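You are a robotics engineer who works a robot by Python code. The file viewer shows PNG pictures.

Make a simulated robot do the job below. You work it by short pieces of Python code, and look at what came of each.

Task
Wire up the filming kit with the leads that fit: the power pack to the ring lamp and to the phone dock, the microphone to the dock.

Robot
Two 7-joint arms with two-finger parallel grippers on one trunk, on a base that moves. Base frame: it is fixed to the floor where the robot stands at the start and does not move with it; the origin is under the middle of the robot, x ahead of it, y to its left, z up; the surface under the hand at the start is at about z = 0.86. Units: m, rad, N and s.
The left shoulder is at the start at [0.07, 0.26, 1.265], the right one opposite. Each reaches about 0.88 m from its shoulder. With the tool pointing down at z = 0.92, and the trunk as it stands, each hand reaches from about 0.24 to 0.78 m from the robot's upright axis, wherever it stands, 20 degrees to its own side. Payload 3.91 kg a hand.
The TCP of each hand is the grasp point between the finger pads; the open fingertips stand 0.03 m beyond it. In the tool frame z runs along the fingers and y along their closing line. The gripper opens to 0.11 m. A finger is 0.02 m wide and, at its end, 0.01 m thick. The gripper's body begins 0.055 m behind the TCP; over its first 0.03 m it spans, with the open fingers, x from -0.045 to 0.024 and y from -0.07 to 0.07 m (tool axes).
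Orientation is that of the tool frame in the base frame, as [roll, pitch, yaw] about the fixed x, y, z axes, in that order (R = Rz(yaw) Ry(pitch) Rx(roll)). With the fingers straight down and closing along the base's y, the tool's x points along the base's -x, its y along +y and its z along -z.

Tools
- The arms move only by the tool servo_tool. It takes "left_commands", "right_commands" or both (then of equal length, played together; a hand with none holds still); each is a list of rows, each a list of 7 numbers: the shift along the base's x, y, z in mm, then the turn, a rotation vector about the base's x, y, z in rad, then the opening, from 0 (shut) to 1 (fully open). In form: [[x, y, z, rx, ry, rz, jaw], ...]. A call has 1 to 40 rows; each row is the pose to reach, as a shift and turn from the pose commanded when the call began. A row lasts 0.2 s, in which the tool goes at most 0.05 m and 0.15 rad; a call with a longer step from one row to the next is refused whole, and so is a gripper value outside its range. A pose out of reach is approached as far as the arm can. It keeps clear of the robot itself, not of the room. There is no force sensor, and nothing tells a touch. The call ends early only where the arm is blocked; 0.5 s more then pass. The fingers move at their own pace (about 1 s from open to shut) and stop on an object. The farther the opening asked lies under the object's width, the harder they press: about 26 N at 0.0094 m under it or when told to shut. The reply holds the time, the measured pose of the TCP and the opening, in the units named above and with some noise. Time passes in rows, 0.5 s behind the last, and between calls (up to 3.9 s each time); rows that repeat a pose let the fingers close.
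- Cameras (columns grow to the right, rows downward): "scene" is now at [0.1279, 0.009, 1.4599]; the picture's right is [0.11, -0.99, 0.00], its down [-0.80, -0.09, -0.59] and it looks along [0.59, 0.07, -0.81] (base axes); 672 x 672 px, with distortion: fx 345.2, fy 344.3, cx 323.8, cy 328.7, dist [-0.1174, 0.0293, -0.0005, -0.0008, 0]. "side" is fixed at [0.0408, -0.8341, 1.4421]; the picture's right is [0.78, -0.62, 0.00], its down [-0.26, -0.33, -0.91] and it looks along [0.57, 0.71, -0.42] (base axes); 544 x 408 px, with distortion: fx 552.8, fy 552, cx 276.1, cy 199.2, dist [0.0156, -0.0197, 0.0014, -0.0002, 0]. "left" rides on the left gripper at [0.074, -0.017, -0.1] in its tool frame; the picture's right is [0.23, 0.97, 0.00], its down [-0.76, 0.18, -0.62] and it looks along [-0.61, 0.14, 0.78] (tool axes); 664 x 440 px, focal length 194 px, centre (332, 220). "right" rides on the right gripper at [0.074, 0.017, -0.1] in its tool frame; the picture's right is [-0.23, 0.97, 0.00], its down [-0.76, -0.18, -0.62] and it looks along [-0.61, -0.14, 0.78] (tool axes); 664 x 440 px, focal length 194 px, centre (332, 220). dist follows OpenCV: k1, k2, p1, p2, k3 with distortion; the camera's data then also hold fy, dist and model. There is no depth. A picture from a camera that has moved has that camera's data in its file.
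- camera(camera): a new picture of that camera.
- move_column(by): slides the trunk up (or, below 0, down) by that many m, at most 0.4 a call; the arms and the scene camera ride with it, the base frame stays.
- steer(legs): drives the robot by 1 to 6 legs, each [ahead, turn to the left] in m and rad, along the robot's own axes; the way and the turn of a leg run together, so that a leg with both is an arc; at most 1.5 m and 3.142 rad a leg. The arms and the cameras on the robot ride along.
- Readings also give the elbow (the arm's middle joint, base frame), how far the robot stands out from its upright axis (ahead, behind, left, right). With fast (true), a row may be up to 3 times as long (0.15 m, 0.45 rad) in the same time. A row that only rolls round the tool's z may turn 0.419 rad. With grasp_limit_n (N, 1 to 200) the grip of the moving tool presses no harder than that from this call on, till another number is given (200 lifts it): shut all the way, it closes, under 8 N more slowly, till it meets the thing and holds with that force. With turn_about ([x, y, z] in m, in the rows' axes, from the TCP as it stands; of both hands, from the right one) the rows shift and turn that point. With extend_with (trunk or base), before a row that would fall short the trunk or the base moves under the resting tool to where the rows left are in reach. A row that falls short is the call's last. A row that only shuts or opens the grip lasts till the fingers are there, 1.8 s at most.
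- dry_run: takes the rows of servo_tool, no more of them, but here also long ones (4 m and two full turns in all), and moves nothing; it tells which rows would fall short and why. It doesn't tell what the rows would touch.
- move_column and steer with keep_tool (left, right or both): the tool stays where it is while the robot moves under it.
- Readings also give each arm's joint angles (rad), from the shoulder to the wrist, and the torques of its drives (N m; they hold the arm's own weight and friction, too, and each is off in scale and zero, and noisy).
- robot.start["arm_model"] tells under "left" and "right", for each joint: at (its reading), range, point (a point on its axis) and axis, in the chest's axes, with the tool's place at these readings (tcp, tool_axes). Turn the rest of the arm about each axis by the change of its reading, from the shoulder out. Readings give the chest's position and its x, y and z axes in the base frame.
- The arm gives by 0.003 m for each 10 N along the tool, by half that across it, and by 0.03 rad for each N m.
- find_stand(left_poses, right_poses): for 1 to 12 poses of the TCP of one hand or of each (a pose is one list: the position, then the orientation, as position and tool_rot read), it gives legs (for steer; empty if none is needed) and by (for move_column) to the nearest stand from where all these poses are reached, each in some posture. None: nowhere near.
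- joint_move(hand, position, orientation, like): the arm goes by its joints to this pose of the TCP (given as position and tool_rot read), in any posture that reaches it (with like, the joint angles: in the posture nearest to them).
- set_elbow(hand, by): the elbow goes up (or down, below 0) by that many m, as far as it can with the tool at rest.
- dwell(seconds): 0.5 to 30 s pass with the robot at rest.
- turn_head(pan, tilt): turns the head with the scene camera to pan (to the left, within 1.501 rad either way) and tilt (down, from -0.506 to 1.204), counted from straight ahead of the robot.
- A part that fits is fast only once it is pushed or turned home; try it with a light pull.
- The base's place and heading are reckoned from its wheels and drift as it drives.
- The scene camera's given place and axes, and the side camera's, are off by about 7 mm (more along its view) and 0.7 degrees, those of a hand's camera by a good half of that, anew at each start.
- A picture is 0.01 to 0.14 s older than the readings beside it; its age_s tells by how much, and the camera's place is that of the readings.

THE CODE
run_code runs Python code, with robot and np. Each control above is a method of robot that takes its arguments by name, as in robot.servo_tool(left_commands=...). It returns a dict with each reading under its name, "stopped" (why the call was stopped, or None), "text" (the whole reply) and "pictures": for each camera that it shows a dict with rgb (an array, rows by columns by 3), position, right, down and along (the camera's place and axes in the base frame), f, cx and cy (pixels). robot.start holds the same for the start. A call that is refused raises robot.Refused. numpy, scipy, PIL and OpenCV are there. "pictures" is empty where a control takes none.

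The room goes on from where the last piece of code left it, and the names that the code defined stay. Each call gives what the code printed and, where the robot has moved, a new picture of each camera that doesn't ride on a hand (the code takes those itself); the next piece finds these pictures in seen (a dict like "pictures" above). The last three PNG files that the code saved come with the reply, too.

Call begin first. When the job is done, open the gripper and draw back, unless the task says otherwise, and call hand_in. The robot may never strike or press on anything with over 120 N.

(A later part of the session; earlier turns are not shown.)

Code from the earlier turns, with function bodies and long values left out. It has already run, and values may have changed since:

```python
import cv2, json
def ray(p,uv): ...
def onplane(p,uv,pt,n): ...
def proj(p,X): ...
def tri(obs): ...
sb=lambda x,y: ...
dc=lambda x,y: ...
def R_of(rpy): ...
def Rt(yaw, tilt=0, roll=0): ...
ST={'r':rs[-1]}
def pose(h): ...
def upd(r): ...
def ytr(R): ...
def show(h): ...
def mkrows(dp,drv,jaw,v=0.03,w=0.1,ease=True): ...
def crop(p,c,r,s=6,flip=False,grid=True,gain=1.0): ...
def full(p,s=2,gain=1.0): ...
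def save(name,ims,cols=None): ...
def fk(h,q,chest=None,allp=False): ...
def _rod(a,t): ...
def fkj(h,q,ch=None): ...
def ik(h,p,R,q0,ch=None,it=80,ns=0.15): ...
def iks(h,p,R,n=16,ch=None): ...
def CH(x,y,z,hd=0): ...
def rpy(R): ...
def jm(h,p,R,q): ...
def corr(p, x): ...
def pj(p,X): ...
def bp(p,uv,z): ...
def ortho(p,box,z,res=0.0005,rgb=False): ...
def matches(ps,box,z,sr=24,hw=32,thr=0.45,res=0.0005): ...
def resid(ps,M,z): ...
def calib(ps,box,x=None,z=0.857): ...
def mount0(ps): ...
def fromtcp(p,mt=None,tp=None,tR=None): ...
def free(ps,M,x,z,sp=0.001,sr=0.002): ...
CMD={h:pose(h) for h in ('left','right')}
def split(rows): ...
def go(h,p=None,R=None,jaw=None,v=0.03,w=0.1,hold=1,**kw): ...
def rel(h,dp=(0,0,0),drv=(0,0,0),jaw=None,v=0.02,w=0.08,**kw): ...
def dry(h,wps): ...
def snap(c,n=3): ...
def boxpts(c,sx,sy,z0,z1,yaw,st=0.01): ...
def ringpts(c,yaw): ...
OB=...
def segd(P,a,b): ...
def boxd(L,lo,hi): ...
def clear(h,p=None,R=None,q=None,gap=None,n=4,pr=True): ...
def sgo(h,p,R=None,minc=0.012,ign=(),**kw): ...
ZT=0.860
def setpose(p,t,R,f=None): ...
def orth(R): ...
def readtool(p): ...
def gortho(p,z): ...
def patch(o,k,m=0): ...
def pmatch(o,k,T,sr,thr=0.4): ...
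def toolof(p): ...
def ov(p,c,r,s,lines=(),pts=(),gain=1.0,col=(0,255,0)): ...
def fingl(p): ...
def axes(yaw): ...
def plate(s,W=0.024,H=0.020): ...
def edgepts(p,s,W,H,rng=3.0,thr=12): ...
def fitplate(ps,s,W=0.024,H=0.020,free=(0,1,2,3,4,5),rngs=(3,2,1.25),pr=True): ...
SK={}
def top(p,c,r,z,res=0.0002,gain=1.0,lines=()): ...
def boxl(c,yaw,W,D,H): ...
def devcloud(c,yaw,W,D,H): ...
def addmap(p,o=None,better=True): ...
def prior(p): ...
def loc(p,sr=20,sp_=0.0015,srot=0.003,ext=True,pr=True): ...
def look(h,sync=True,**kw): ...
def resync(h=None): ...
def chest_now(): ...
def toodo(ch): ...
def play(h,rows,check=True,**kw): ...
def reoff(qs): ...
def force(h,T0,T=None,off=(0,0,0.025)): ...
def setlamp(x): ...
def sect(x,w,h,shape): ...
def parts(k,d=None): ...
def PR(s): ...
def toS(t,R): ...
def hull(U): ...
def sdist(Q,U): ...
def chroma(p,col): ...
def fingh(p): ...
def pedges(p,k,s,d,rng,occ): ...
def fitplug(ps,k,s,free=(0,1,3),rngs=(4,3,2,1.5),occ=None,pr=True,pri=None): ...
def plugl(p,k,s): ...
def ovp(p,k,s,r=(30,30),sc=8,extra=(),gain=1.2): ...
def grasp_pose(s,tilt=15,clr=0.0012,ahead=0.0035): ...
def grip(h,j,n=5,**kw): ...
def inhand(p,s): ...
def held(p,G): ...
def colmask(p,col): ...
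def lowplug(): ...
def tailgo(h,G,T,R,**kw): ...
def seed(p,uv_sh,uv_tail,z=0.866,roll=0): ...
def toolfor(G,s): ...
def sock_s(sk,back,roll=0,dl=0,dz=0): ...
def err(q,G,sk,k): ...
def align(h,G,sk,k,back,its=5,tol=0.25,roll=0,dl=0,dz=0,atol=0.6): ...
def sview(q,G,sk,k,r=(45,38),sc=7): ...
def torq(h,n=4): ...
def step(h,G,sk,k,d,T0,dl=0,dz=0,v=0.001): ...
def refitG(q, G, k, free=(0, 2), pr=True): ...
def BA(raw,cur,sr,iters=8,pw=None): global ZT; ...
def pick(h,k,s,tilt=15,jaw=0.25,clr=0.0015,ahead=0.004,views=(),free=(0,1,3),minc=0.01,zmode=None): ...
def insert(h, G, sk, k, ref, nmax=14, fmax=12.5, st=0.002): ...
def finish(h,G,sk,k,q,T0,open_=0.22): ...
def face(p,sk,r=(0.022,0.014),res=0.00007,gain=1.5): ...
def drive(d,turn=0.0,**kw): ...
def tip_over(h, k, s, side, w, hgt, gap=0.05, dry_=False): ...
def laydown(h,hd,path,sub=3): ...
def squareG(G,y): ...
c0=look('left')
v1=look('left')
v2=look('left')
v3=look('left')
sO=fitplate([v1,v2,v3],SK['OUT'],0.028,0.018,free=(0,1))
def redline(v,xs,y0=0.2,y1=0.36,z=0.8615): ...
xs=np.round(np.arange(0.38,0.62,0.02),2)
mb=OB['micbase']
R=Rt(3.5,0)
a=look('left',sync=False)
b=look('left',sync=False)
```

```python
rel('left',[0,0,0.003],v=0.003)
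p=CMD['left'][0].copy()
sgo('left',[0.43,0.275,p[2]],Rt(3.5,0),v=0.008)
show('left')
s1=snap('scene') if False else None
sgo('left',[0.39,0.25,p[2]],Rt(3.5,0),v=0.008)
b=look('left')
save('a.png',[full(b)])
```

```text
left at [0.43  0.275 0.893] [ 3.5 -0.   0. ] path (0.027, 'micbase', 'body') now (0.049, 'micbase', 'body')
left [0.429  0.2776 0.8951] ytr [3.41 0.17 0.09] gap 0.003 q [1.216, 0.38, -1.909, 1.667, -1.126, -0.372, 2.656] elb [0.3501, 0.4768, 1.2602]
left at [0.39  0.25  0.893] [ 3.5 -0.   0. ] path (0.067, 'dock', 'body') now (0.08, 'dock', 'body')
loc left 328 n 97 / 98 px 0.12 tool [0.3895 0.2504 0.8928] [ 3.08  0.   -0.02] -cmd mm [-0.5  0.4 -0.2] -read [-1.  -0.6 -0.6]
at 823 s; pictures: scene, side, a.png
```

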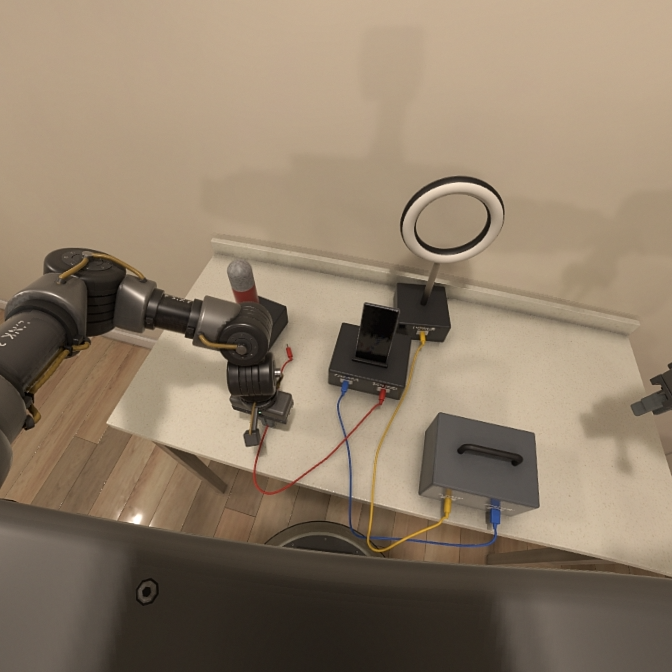

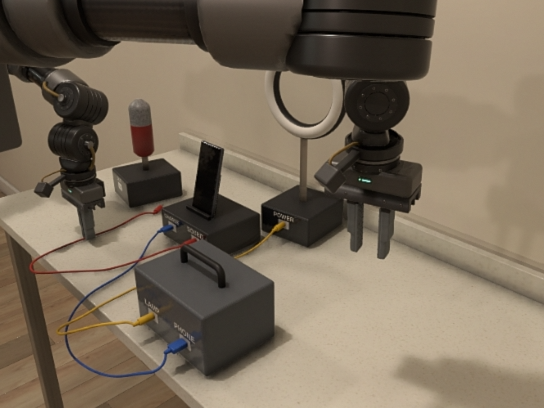

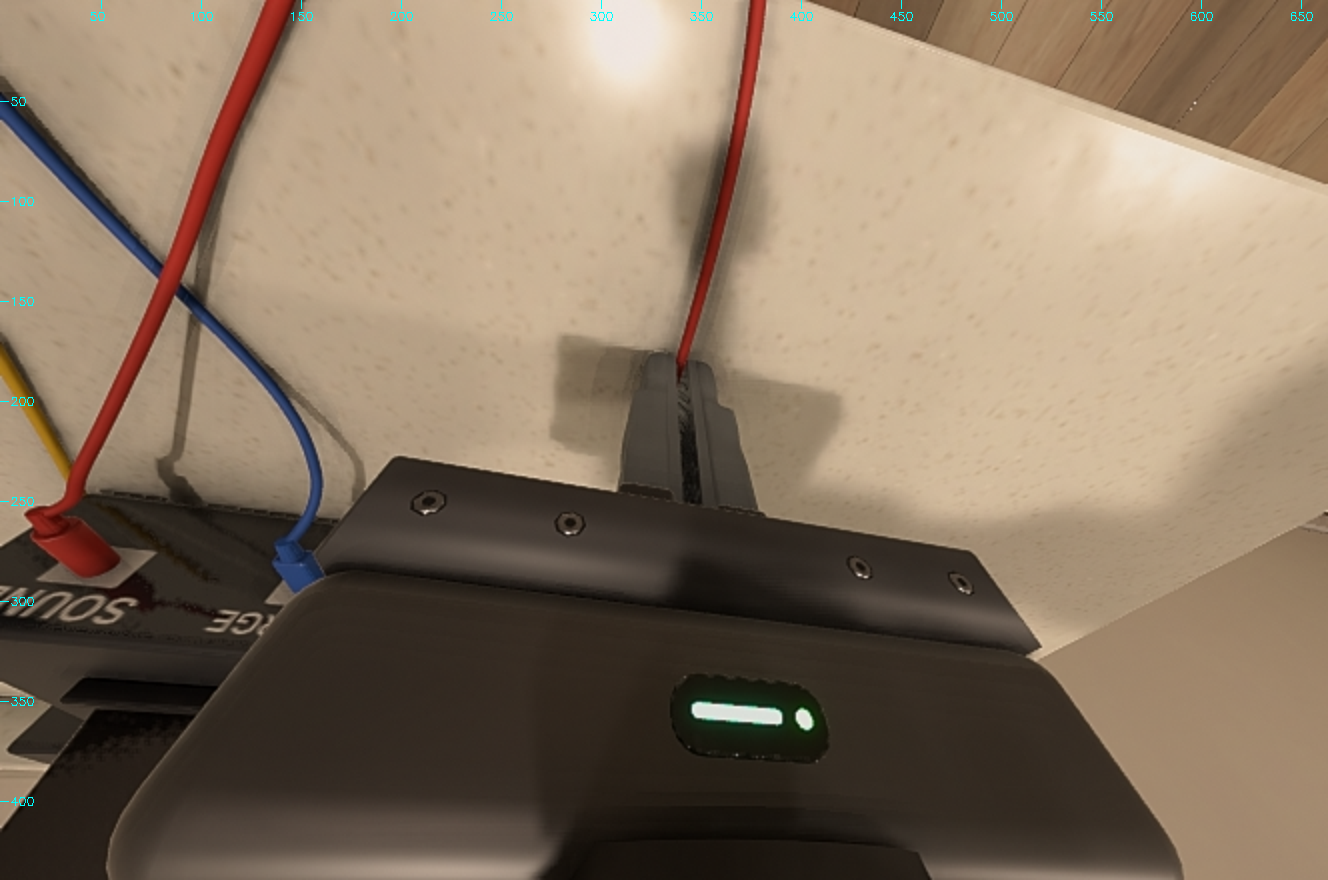

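```python
z=CMD['left'][0][2]
sgo('left',[0.355,0.25,z],Rt(3.5,0),v=0.008)
rel('left',[0,0,-0.002],v=0.002)
grip('left',0.15)
rel('left',[0,0,0.05],v=0.015)
sgo('left',[0.51,0.25,0.955],Rt(8,10),jaw=0.3)
a=look('left')
save('a.png',[full(a)])
```

```text
left at [0.355  0.25   0.8928] [ 3.5 -0.   0. ] path (0.097, 'dock', 'body') now (0.113, 'dock', 'body')
left gap 0.017
left at [0.51  0.25  0.955] [ 8. 10.  0.] path (0.043, 'micbase', 'fing') now (0.043, 'micbase', 'fing')
loc left 329 n 73 / 73 px 0.07 tool [0.5097 0.2499 0.9565] [ 7.99 10.11 -0.41] -cmd mm [-0.3 -0.1  1.5] -read [-1.1  0.3 -0.5]
at 832 s; pictures: scene, side, a.png
```

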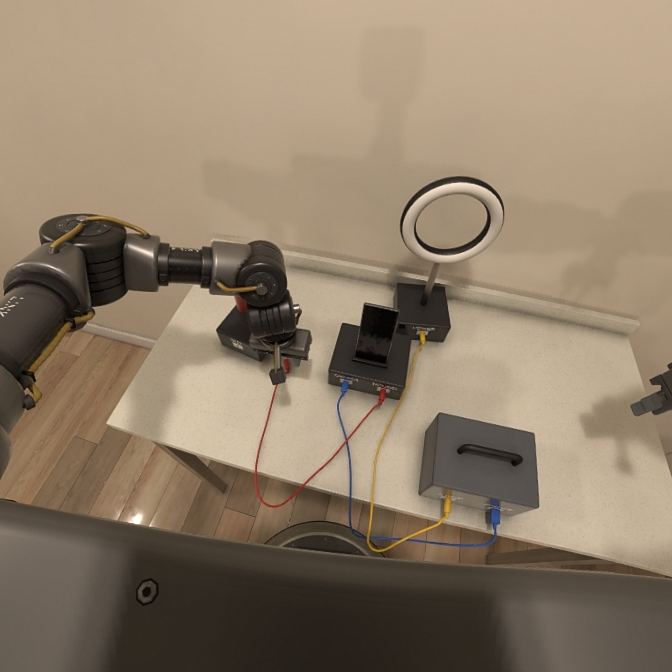

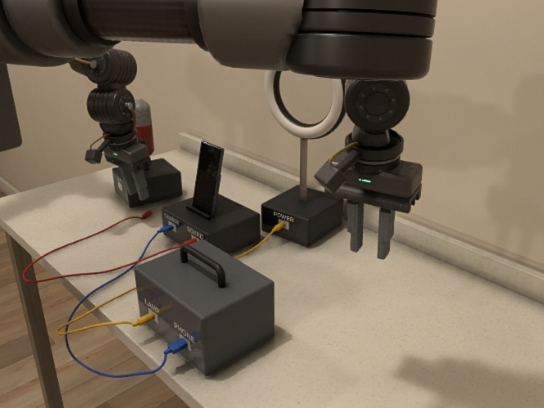

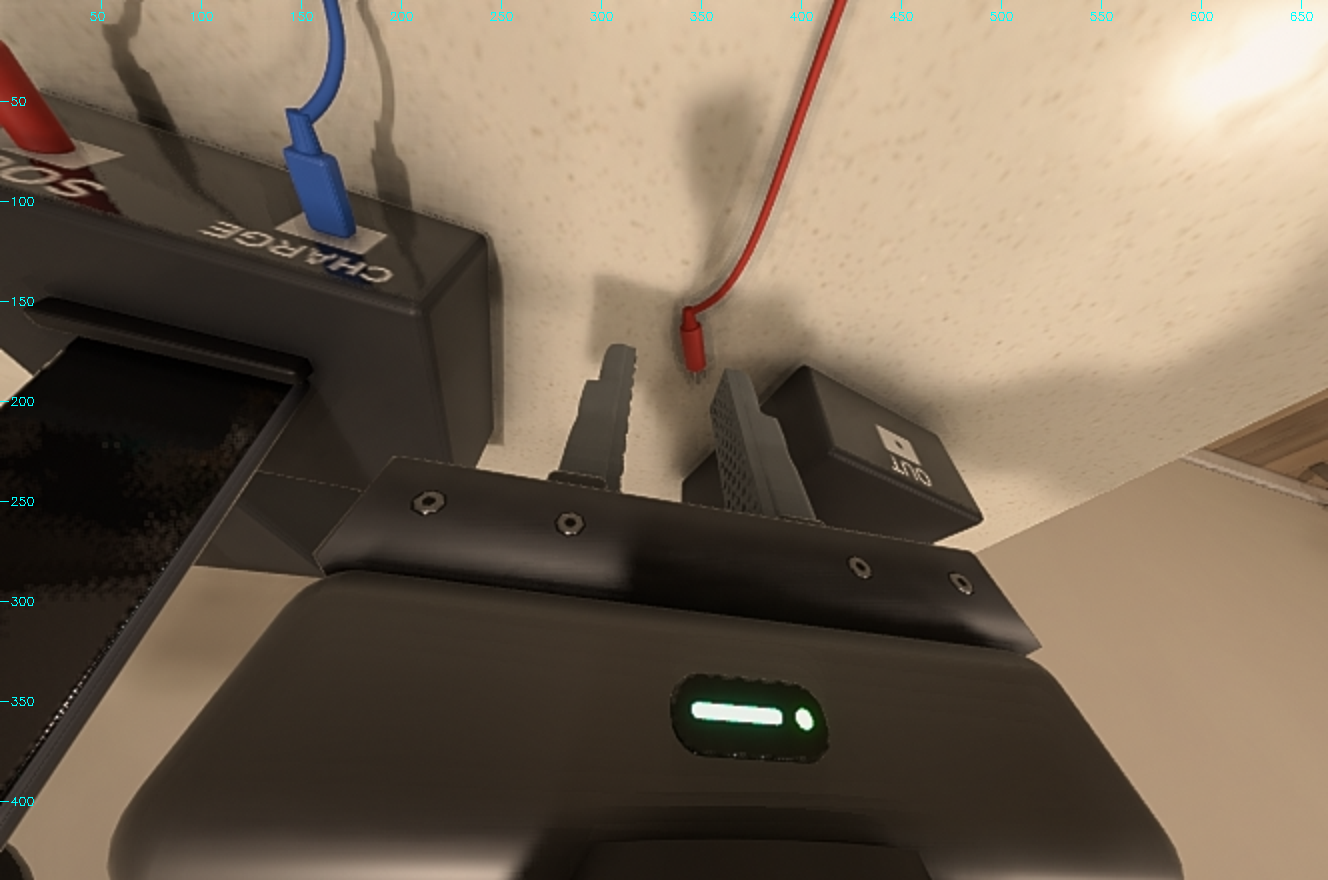

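```python
s=seed(a,(347,182.5),(343.5,154),z=0.8658)
s=fitplug([a],'R',np.r_[s[:2],0.8658,s[3],0,0],free=(0,1,3)); r2=s
save('b.png',[ovp(a,'R',s,(40,35),8)])
for tilt in (7,10,13):
    p,R=grasp_pose(s,tilt,0.0015,0.004)
    print(tilt,p,dry('left',[(p+[0,0,0.04],R),(p,R)]))
    q=ik('left',p,R,np.array(ST['r']['left_joint angles']),it=60,ns=0.0); print(q)
    clear('left',p,R,q[0],0.024)
```

```text
R [ 0.5473  0.2755  0.8658 31.4868  0.      0.    ] [26.  11.3 11.3 10. ] [(73, 0.07)]
7 [0.5324 0.2664 0.892 ] every row is in reach
(array([ 1.1885,  0.23  , -1.7881,  1.2825, -1.1439, -0.3903,  2.9228]), np.float64(6.059625319595438e-16), np.float64(0.0791884536684746))
clear left [(0.015, 'micbase', 'body'), (0.028, 'dock', 'body'), (0.048, 'mic', 'body'), (0.078, 'phone', 'body')]
10 [0.5311 0.2656 0.8923] every row is in reach
(array([ 1.185 ,  0.2344, -1.7976,  1.3265, -1.1377, -0.4598,  2.9578]), np.float64(1.4259887314292277e-16), np.float64(0.04415426967534586))
clear left [(0.017, 'micbase', 'body'), (0.026, 'dock', 'body'), (0.052, 'mic', 'body'), (0.077, 'phone', 'body')]
13 [0.5299 0.2648 0.8925] every row is in reach
(array([ 1.18  ,  0.2363, -1.8068,  1.3648, -1.1343, -0.5297,  2.9905]), np.float64(4.073503850690594e-16), np.float64(0.011421501255258093))
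clear left [(0.02, 'micbase', 'body'), (0.024, 'dock', 'body'), (0.056, 'mic', 'body'), (0.077, 'phone', 'body')]
at 832 s; pictures: scene, side, b.png
```

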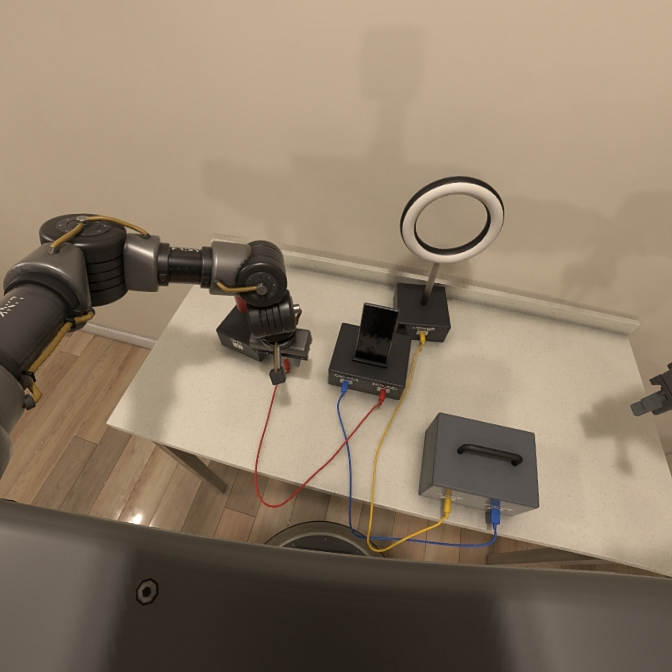

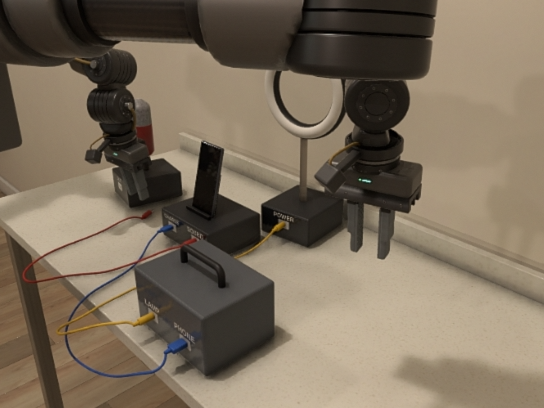

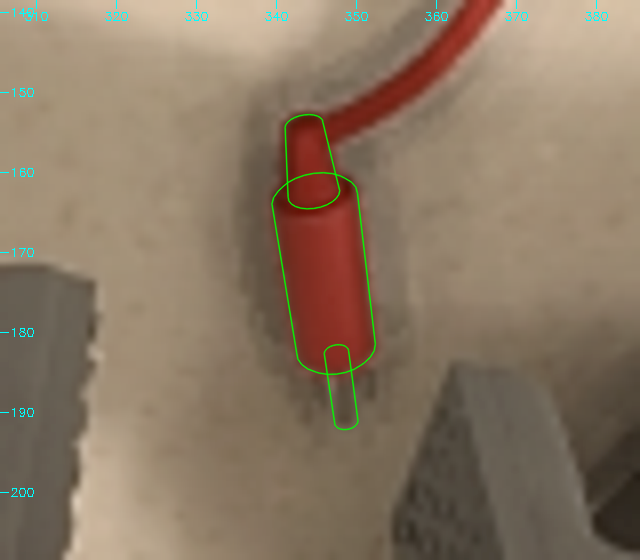

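```python
G,s2,ims=pick('left','R',r2,tilt=10,jaw=0.22,views=[a],minc=0.01)
show('left')
save('a.png',ims)
GL=squareG(G,-0.0001); sk=SK['OUT']
tp,tR=toolfor(GL,sock_s(sk,0.0)); q=ik('left',tp,tR,np.array(ST['r']['left_joint angles']),it=80,ns=0.0); print(q); clear('left',tp,tR,q[0],0.024)
```

```text
left at [0.5311 0.2656 0.9323] [31.49 10.    0.  ] path (0.025, 'micbase', 'fing') now (0.029, 'micbase', 'fing')
loc left 330 n 88 / 88 px 0.10 tool [0.532  0.2648 0.9322] [31.5   9.79  0.07] -cmd mm [ 0.9 -0.8 -0.1] -read [-1.3  0.2 -0.8]
R [ 0.5474  0.2756  0.8658 31.4971  0.      0.    ] [26.  11.3 11.3 10. ] [(94, 0.06), (73, 0.08)]
left at [0.5311 0.2656 0.9003] [31.5 10.   0. ] path (0.025, 'micbase', 'body') now (0.025, 'micbase', 'body')
loc left 331 n 81 / 81 px 0.10 tool [0.5313 0.2661 0.8988] [31.46  9.84  0.06] -cmd mm [ 0.2  0.5 -1.5] -read [-1.4 -0.6 -0.9]
R [ 0.5474  0.2755  0.8658 31.4474  0.      0.    ] [26.  11.3 11.3 10. ] [(94, 0.07), (99, 0.12)]
loc left 332 n 64 / 66 px 0.09 tool [0.5305 0.2655 0.8929] [31.43 10.34 -0.02] -cmd mm [-0.6 -0.1  0.5] -read [-0.7 -0.8  0.1]
left gap 0.0105
loc left 333 n 67 / 68 px 0.09 tool [0.5307 0.2653 0.8927] [31.43 10.33 -0.01] -cmd mm [-0.4 -0.2  0.4] -read [-0.7 -0.8  0.1]
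R [ 0.547   0.2758  0.8658 32.1836  0.      0.    ] [26.  11.3 11.3 10. ] [(15, 0.25)]
G [-14.2   0.4  29.9] plug-tool yaw 0.8
left [0.528  0.2696 0.8929] ytr [31.77 10.31 -0.03] gap 0.0105 q [1.136, 0.25, -1.695, 1.321, -1.192, -0.525, 2.913] elb [0.3664, 0.4234, 1.234]
(array([ 1.2548,  0.613 , -1.8015,  1.5422, -0.9862, -0.3388,  2.0921]), np.float64(3.671401941954396e-16), np.float64(0.4798352259084496))
clear left [(0.003, 'micbase', 'fing'), (0.024, 'mic', 'body'), (0.164, 'dock', 'body'), (0.204, 'phone', 'body')]
at 838 s; pictures: scene, side, a.png
```

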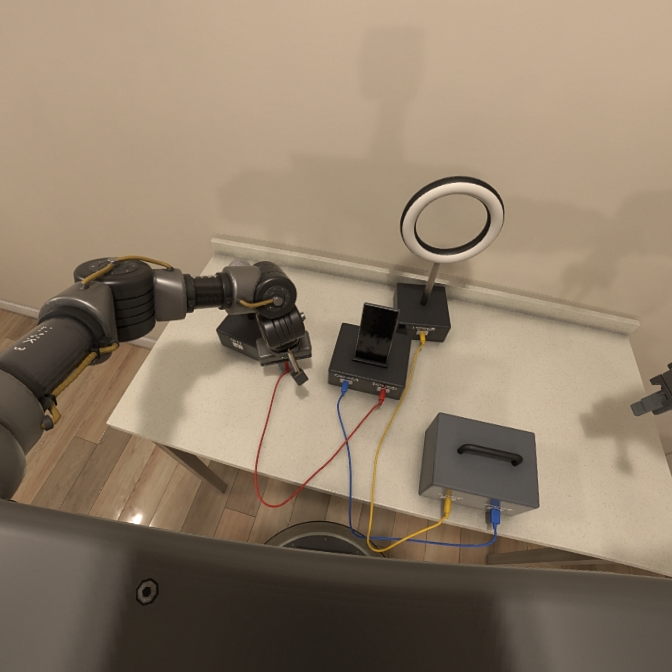

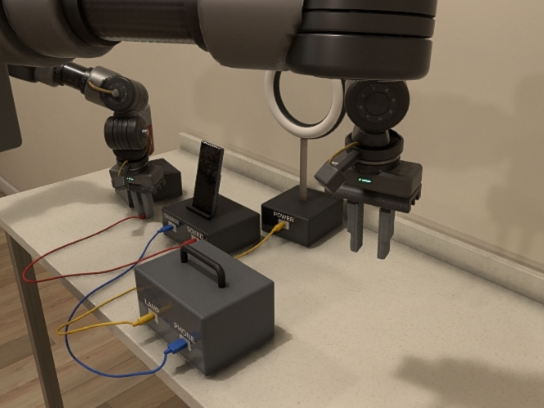

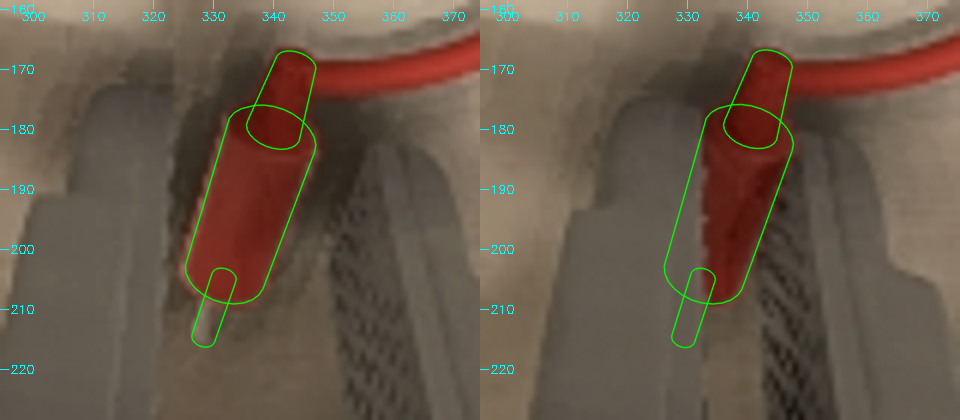

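```python
rel('left',[-0.005,0,0.035],v=0.008)
tp,tR=toolfor(GL,sock_s(sk,0.04))
sgo('left',[0.47,0.28,0.93],Rt(5,10.3),v=0.02)
sgo('left',tp,tR,v=0.02)
a=look('left'); GL=refitG(a,GL,'R',(0,1)); print(GL[0])
GL=(np.array([GL[0][0],0.5*(GL[0][1]-0.0001),GL[0][2]]),GL[1])
tp2,_=toolfor(GL,sock_s(sk,-0.02)); print(dry('left',[(tp2,tR)]))
q=align('left',GL,sk,'R',0.026,its=3)
q=align('left',GL,sk,'R',0.0165,its=6)
show('left')
save('b.png',[sview(q,GL,sk,'R')]); save('a.png',[full(q)])
```

```text
left at [0.47 0.28 0.93] [ 5.  10.3  0. ] path (0.037, 'micbase', 'fing') now (0.047, 'micbase', 'fing')
left at [0.4689 0.3962 0.9269] [-6.4  10.33  0.  ] path (0.035, 'micbase', 'fing') now (0.043, 'micbase', 'fing')
loc left 334 n 157 / 158 px 0.06 tool [0.4684 0.3959 0.9276] [-6.25 10.52  0.09] -cmd mm [-0.6 -0.3  0.7] -read [-1.2 -0.4 -0.7]
  in-hand shift [0.18 0.16 0.  ] [0. 0. 0.] 16 0.15
[-0.0144  0.0001  0.03  ]
every row is in reach
 n 158 tip [-27.28  -0.15   0.83] sh [-40.28  -0.18   0.79] ang [0.15 0.18 0.09]
 n 150 tip [-12.84   0.38  -0.06] sh [-25.84   0.34  -0.09] ang [0.18 0.16 0.13]
 n 149 tip [-12.77   0.48  -0.52] sh [-25.77   0.56  -0.45] ang [-0.32 -0.3  -0.06]
 n 150 tip [-12.77   0.48  -0.52] sh [-25.77   0.55  -0.45] ang [-0.32 -0.3  -0.06]
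 n 150 tip [-3.57 -0.12  0.61] sh [-16.57  -0.17   0.56] ang [0.19 0.22 0.1 ]
 n 149 tip [-3.95  0.05  0.31] sh [-16.95   0.     0.27] ang [0.2  0.19 0.12]
 n 152 tip [-3.75 -0.35 -0.1 ] sh [-16.75  -0.29  -0.04] ang [-0.3  -0.27 -0.11]
 n 151 tip [-3.4  -0.14 -0.13] sh [-16.4   -0.19  -0.17] ang [0.21 0.18 0.14]
left [0.49   0.3946 0.9267] ytr [-5.97 10.43  0.15] gap 0.0105 q [1.199, 0.66, -1.705, 1.607, -1.045, -0.401, 2.091] elb [0.287, 0.5567, 1.2768]
at 850 s; pictures: scene, side, b.png, a.png
```

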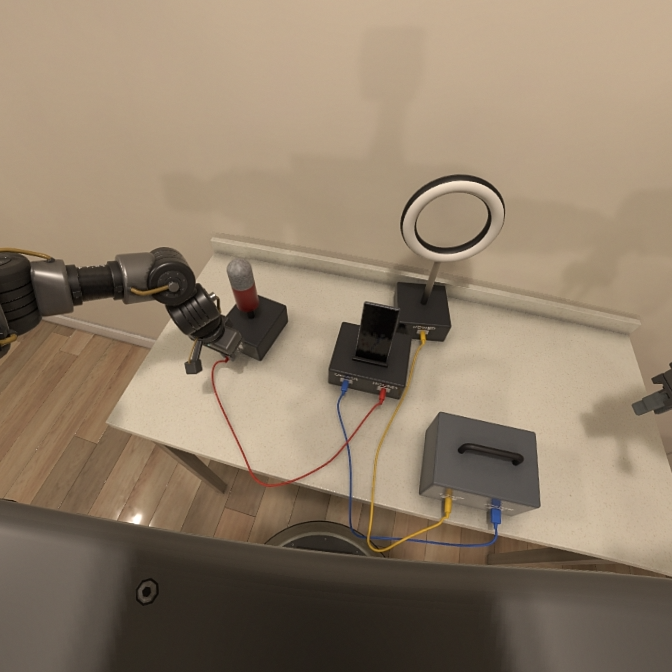

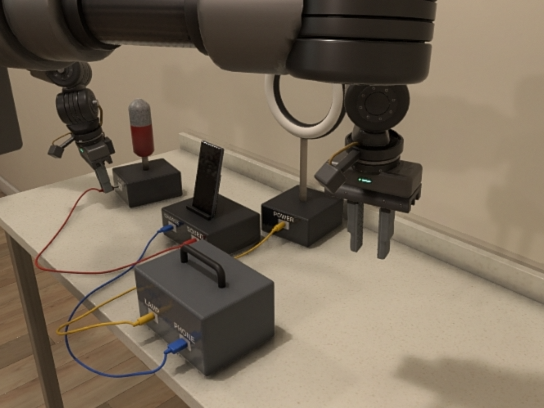

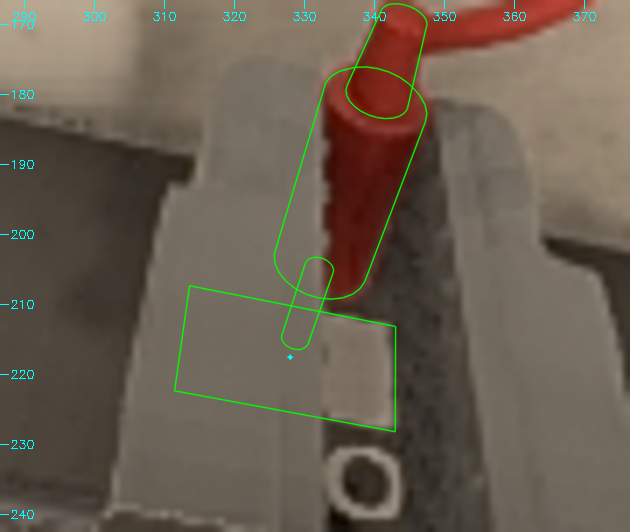

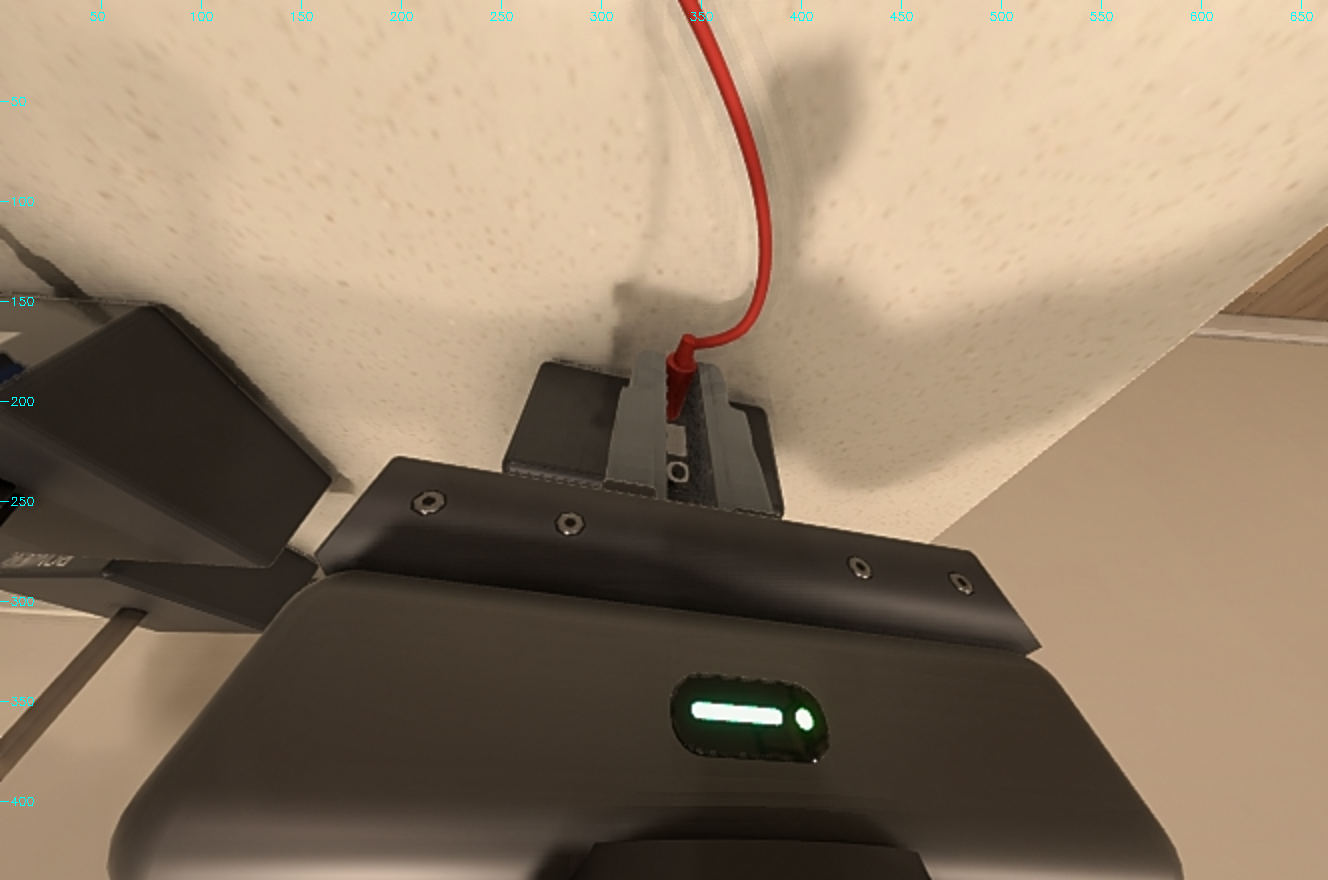

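```python
def edgepos(v,sk,ls=((-0.05,-0.03),(0.042,0.052))):
    n_,l_,u_=axes(sk[3]);im=v['rgb'].astype(np.float32).mean(2);out=[]
    for l0,l1 in ls:
        ns=np.arange(-0.008,0.02,0.0001);L=np.linspace(l0,l1,30)
        P=np.r_[sk[:2],ZT]+ns[:,None,None]*n_+L[None,:,None]*l_
        uv=pj(v,P.reshape(-1,3))[0].reshape(len(ns),len(L),2).astype(np.float32)
        c=cv2.remap(im,uv[...,0],uv[...,1],cv2.INTER_CUBIC).mean(1)
        g=-np.gradient(cv2.GaussianBlur(c[:,None],(1,0),0,sigmaY=4)[:,0] if False else np.convolve(c,np.ones(9)/9,'same'));g[:10]=0;g[-10:]=0
        i=g.argmax();w=np.clip(g[max(i-12,0):i+13],0,None)**2
        out.append(float((ns[max(i-12,0):i+13]*w).sum()/w.sum()*1000))
    return np.array(out)
T0=torq('left');q=look('left',sync=False,pr=False);e0=edgepos(q,sk);print(e0)
for i in range(12):
    q,e,F=step('left',GL,sk,'R',0.002,T0);mv=edgepos(q,sk)-e0;print('    base',mv.round(2))
    if F[0]>11.5 or mv[0]>1.2: break
refitG(q,GL,'R',(0,1))
save('b.png',[sview(q,GL,sk,'R',(90,60),5)])
```

```text
[5.5481 5.8665]
 tip [-1.58  0.25 -0.53] sh -14.58 cmd tip [-1.4  -0.14 -0.13] ang [0.2 0.2 0.1] F [ 0.2  0.1 -0.9] n 145
    base [-0.08  0.01]
 tip [1.01 0.02 0.11] sh -11.99 cmd tip [ 0.6  -0.14 -0.13] ang [0.2 0.2 0.1] F [-0.2  0.  -0.3] n 143
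    base [-0.1  -0.09]
 tip [ 2.28 -0.07 -0.05] sh -10.72 cmd tip [ 2.6  -0.14 -0.13] ang [0.2 0.1 0.1] F [ 1.4  0.8 -0.8] n 143
    base [-0.15 -0.13]
 tip [ 3.47 -0.07 -0.05] sh -9.53 cmd tip [ 4.6  -0.14 -0.13] ang [0.2 0.  0.1] F [ 3.3  0.5 -1.4] n 143
    base [-0.23 -0.15]
 tip [ 5.53 -0.08 -0.05] sh -7.47 cmd tip [ 6.6  -0.14 -0.13] ang [0.2 0.  0.1] F [ 2.8  0.3 -0.6] n 143
    base [-0.34 -0.21]
 tip [ 7.02 -0.08 -0.05] sh -5.98 cmd tip [ 8.6  -0.14 -0.13] ang [ 0.1 -0.   0.1] F [ 4.1  1.  -1.4] n 142
    base [-0.42 -0.32]
 tip [ 7.7  -0.07 -0.05] sh -5.30 cmd tip [10.6  -0.14 -0.13] ang [ 0.  -0.2 -0.3] F [ 5.8  1.5 -1.4] n 143
    base [-0.4  -0.31]
 tip [ 8.42 -0.08 -0.06] sh -4.58 cmd tip [12.6  -0.14 -0.13] ang [ 0.  -0.3 -0.3] F [ 7.8  1.2 -1.6] n 143
    base [-0.42 -0.4 ]
 tip [ 9.29 -0.1  -0.07] sh -3.71 cmd tip [14.6  -0.14 -0.13] ang [ 0.  -0.5 -0.2] F [ 9.4  0.7 -3.1] n 142
    base [-0.5  -0.35]
 tip [12.27 -0.1  -0.08] sh -0.73 cmd tip [16.6  -0.14 -0.13] ang [ 0.  -0.4 -0.3] F [ 7.9  0.6 -1.7] n 140
    base [-0.51 -0.49]
 tip [13.43 -0.09 -0.1 ] sh 0.43 cmd tip [18.6  -0.14 -0.13] ang [-0.  -0.5 -0.3] F [10.2  1.4 -1.8] n 141
    base [-0.6  -0.48]
 tip [13.45 -0.08 -0.12] sh 0.45 cmd tip [20.6  -0.14 -0.13] ang [-0.1 -0.6 -0.2] F [12.5  1.  -2.4] n 144
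    base [-0.6  -0.49]
  in-hand shift [-0.08  0.1   0.  ] [0. 0. 0.] 17 0.15
at 871 s; pictures: scene, side, b.png
```

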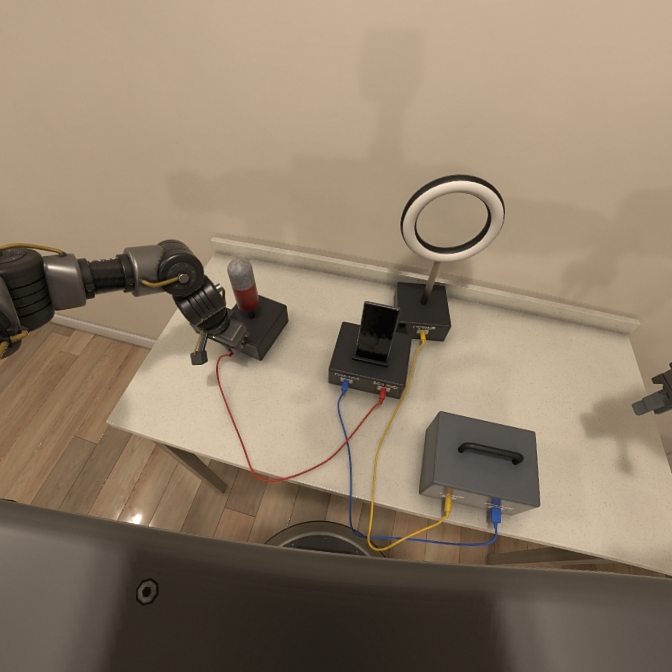

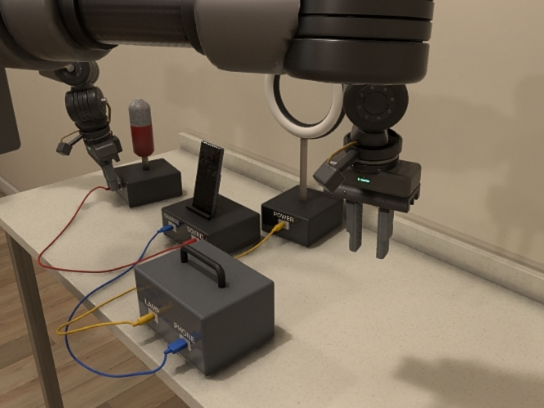

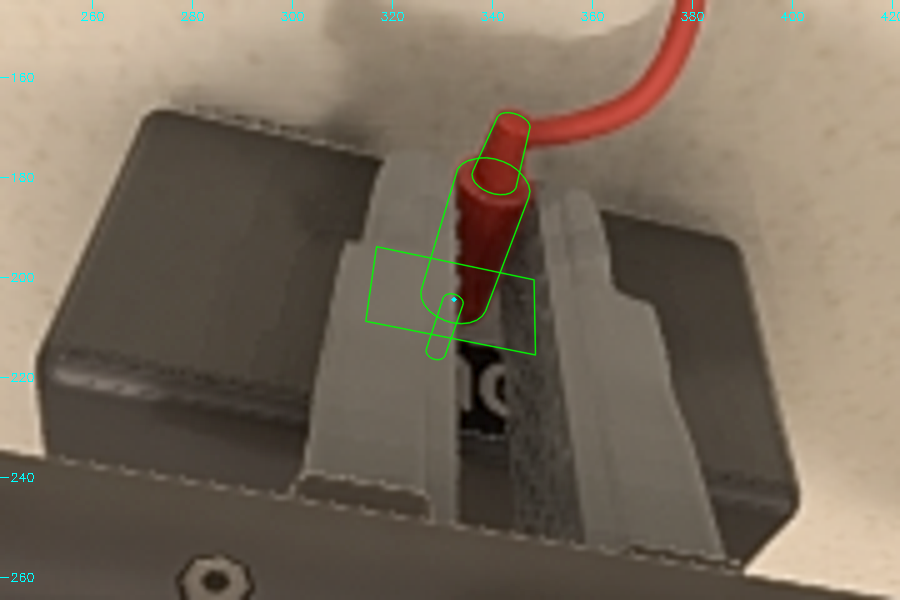

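```python
sF,a,b=finish('left',GL,sk,'R',q,T0)
s=fitplug([a,b],'R',sF,free=(0,1)); print((s[:3]-sk[:3])@np.array(axes(sk[3])).T*1000)
sgo('left',CMD['left'][0]+[-0.03,0,0.0],minc=0.005,jaw=0.6)
c=look('left')
save('b.png',[ovp(a,'R',s,(40,35),7),ovp(b,'R',s,(40,35),7)])
save('a.png',[full(c)])
```

```text
tip [13.46 -0.07 -0.06] sh 0.46 cmd tip [13.45 -0.14 -0.13] ang [-0.  -0.1 -0.4] F [ 3.1  0.9 -1.2] n 139
 tip [13.42 -0.06 -0.01] sh 0.42 cmd tip [11.45 -0.14 -0.13] ang [ 0.1  0.3 -0.3] F [-3.5  0.9  0.2] n 138
pull moved it by -0.04 mm
 tip [13.4  -0.06 -0.03] sh 0.40 cmd tip [13.45 -0.14 -0.13] ang [ 0.1  0.2 -0.3] F [ 0.1  0.3 -0.8] n 139
left gap 0.0237
loc left 359 n 139 / 140 px 0.08 tool [0.5091 0.3915 0.9267] [-6.28 10.49 -0.3 ] -cmd mm [ 0.2  0.2 -0. ] -read [-0.3 -0.8 -0.2]
loc left 360 n 150 / 150 px 0.07 tool [0.5091 0.3921 0.9713] [-6.26 10.49 -0.27] -cmd mm [ 0.   0.6 -0.4] -read [-1.8 -0.6  0.4]
R [ 0.5282  0.3896  0.8999 -6.2733  0.1925 -0.3007] [26.  11.3 11.3 10. ] [(99, 0.12), (92, 0.12)]
[ 0.3264  0.0871 -0.0781]
left at [0.4791 0.3921 0.9713] [-6.26 10.49 -0.27] path (0.022, 'micbase', 'fing') now (0.035, 'micbase', 'fing')
loc left 361 n 160 / 160 px 0.06 tool [0.4791 0.3909 0.9716] [-6.23 10.51 -0.26] -cmd mm [ 0.  -1.2  0.3] -read [-1.7 -0.   0.2]
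at 881 s; pictures: scene, side, b.png, a.png
```

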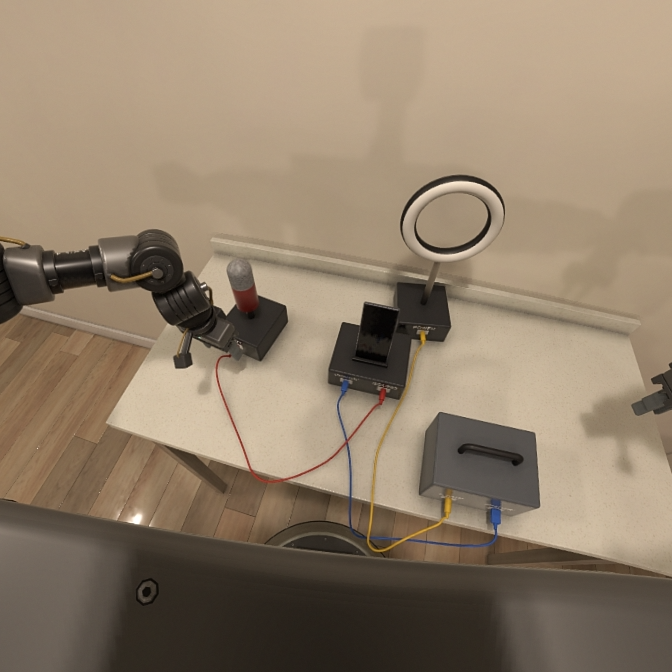

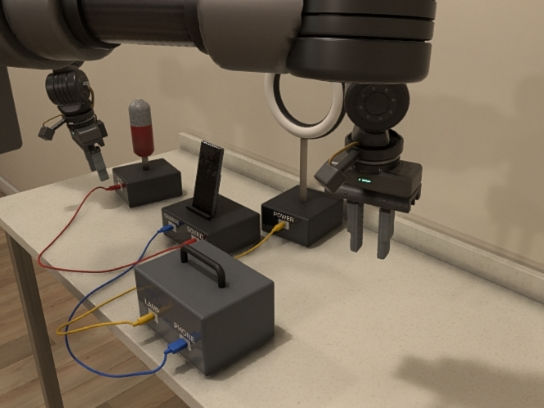

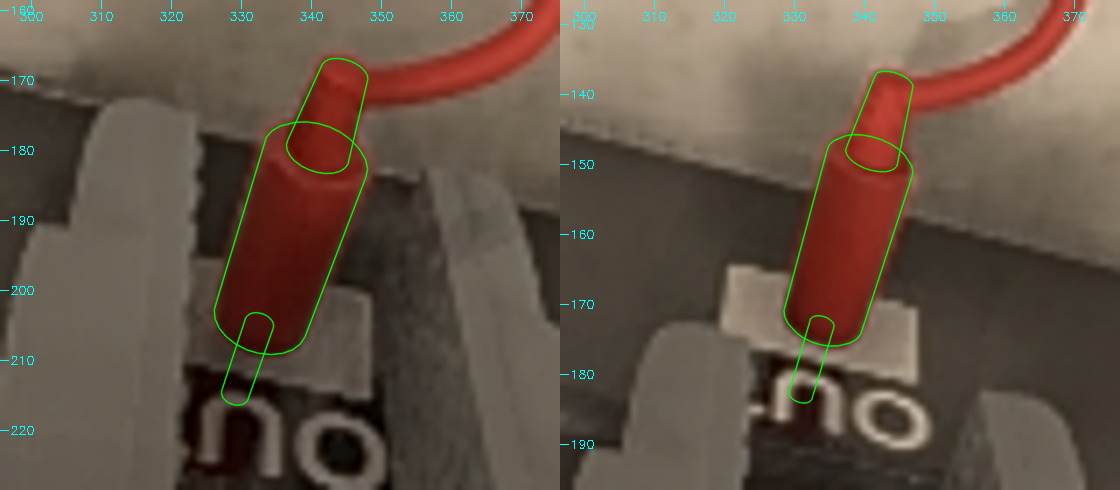

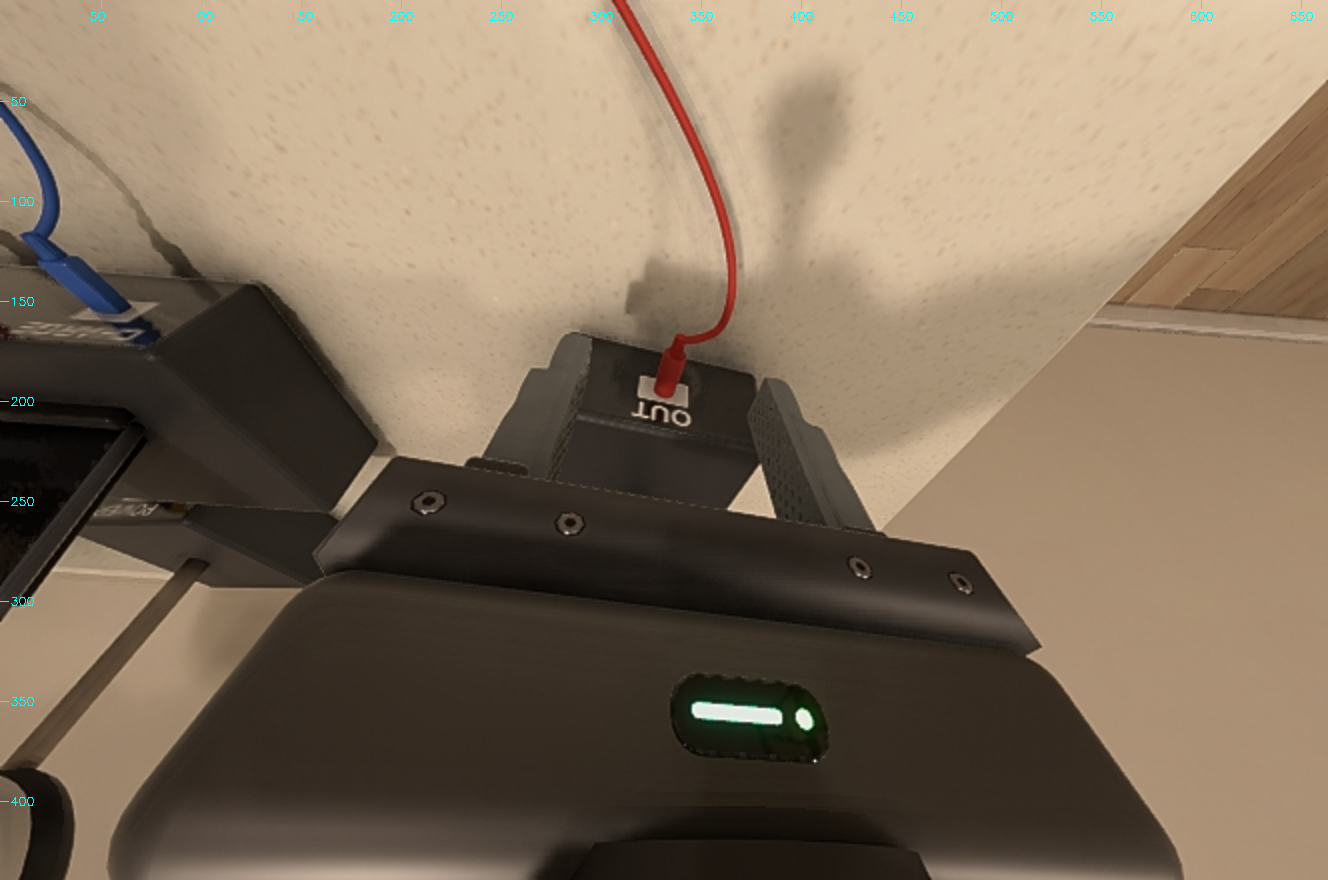

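```python
sgo('left',[0.44,0.42,1.03],Rt(-8,8))
sgo('left',[0.37,0.53,1.10],Rt(-12,5),jaw=1.0)
grip('right',1.0)
drive(-0.12)
upd(robot.dwell(seconds=3))
sc=robot.camera(camera='scene')['pictures']['scene']; sd=robot.camera(camera='side')['pictures']['side']
from PIL import Image
s0=robot.start['pictures']['side']['rgb']
im=np.hstack([s0,sd['rgb']]); Image.fromarray(im).resize((im.shape[1]*3//2,im.shape[0]*3//2),Image.LANCZOS).save('a.png')
Image.fromarray(sc['rgb'][200:520,170:570]).resize((1400,1120),Image.LANCZOS).save('b.png')
Image.fromarray(sd['rgb'][150:390,20:360]).resize((1360,960),Image.LANCZOS).save('c.png')
show('left');show('right')
```

```text
left at [0.44 0.42 1.03] [-8.  8.  0.] path (0.057, 'micbase', 'fing') now (0.093, 'mic', 'body')
left at [0.37 0.53 1.1 ] [-12.   5.   0.] path (0.105, 'mic', 'body') now (0.187, 'mic', 'body')
right gap 0.1094
[-0.075, -0.0074, 0.231] [-0.0705, -0.0075, 1.3946]
loc left 362 n 32 / 32 px 0.03 tool [0.2566 0.506  1.0993] [-12.08   4.6   -0.03] -cmd mm [-2.   0.2  1.4] -read [-1.8 -0.3  1.4]
loc right 363 n 98 / 98 px 0.03 tool [ 0.4255 -0.4372  1.0974] [20.34  4.64 -0.18] -cmd mm [-1.6 -1.5 -0.1] -read [-2.6 -1.4  0. ]
offs [-0.0011 -0.0003  0.    ] -0.3727126692660536
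clear left [(0.29, 'mic', 'body'), (0.305, 'micbase', 'fing'), (0.404, 'dock', 'fing'), (0.444, 'phone', 'body')]
clear right [(0.136, 'pack', 'fing'), (0.142, 'handle', 'fing'), (0.398, 'dock', 'fing'), (0.425, 'ring', 'body')]
left [0.2511 0.5077 1.1007] ytr [-11.71   4.93   0.09] gap 0.1095 q [1.733, 1.15, -1.909, 2.037, -1.295, -0.063, 2.002] elb [0.0305, 0.6285, 1.4123]
right [ 0.4257 -0.4345  1.0995] ytr [20.54  4.76 -0.09] gap 0.1094 q [1.815, 1.414, -1.972, 1.967, -1.333, -0.063, 1.984] elb [0.2238, -0.5843, 1.4037]
at 891 s; pictures: scene, side, a.png, b.png, c.png
```

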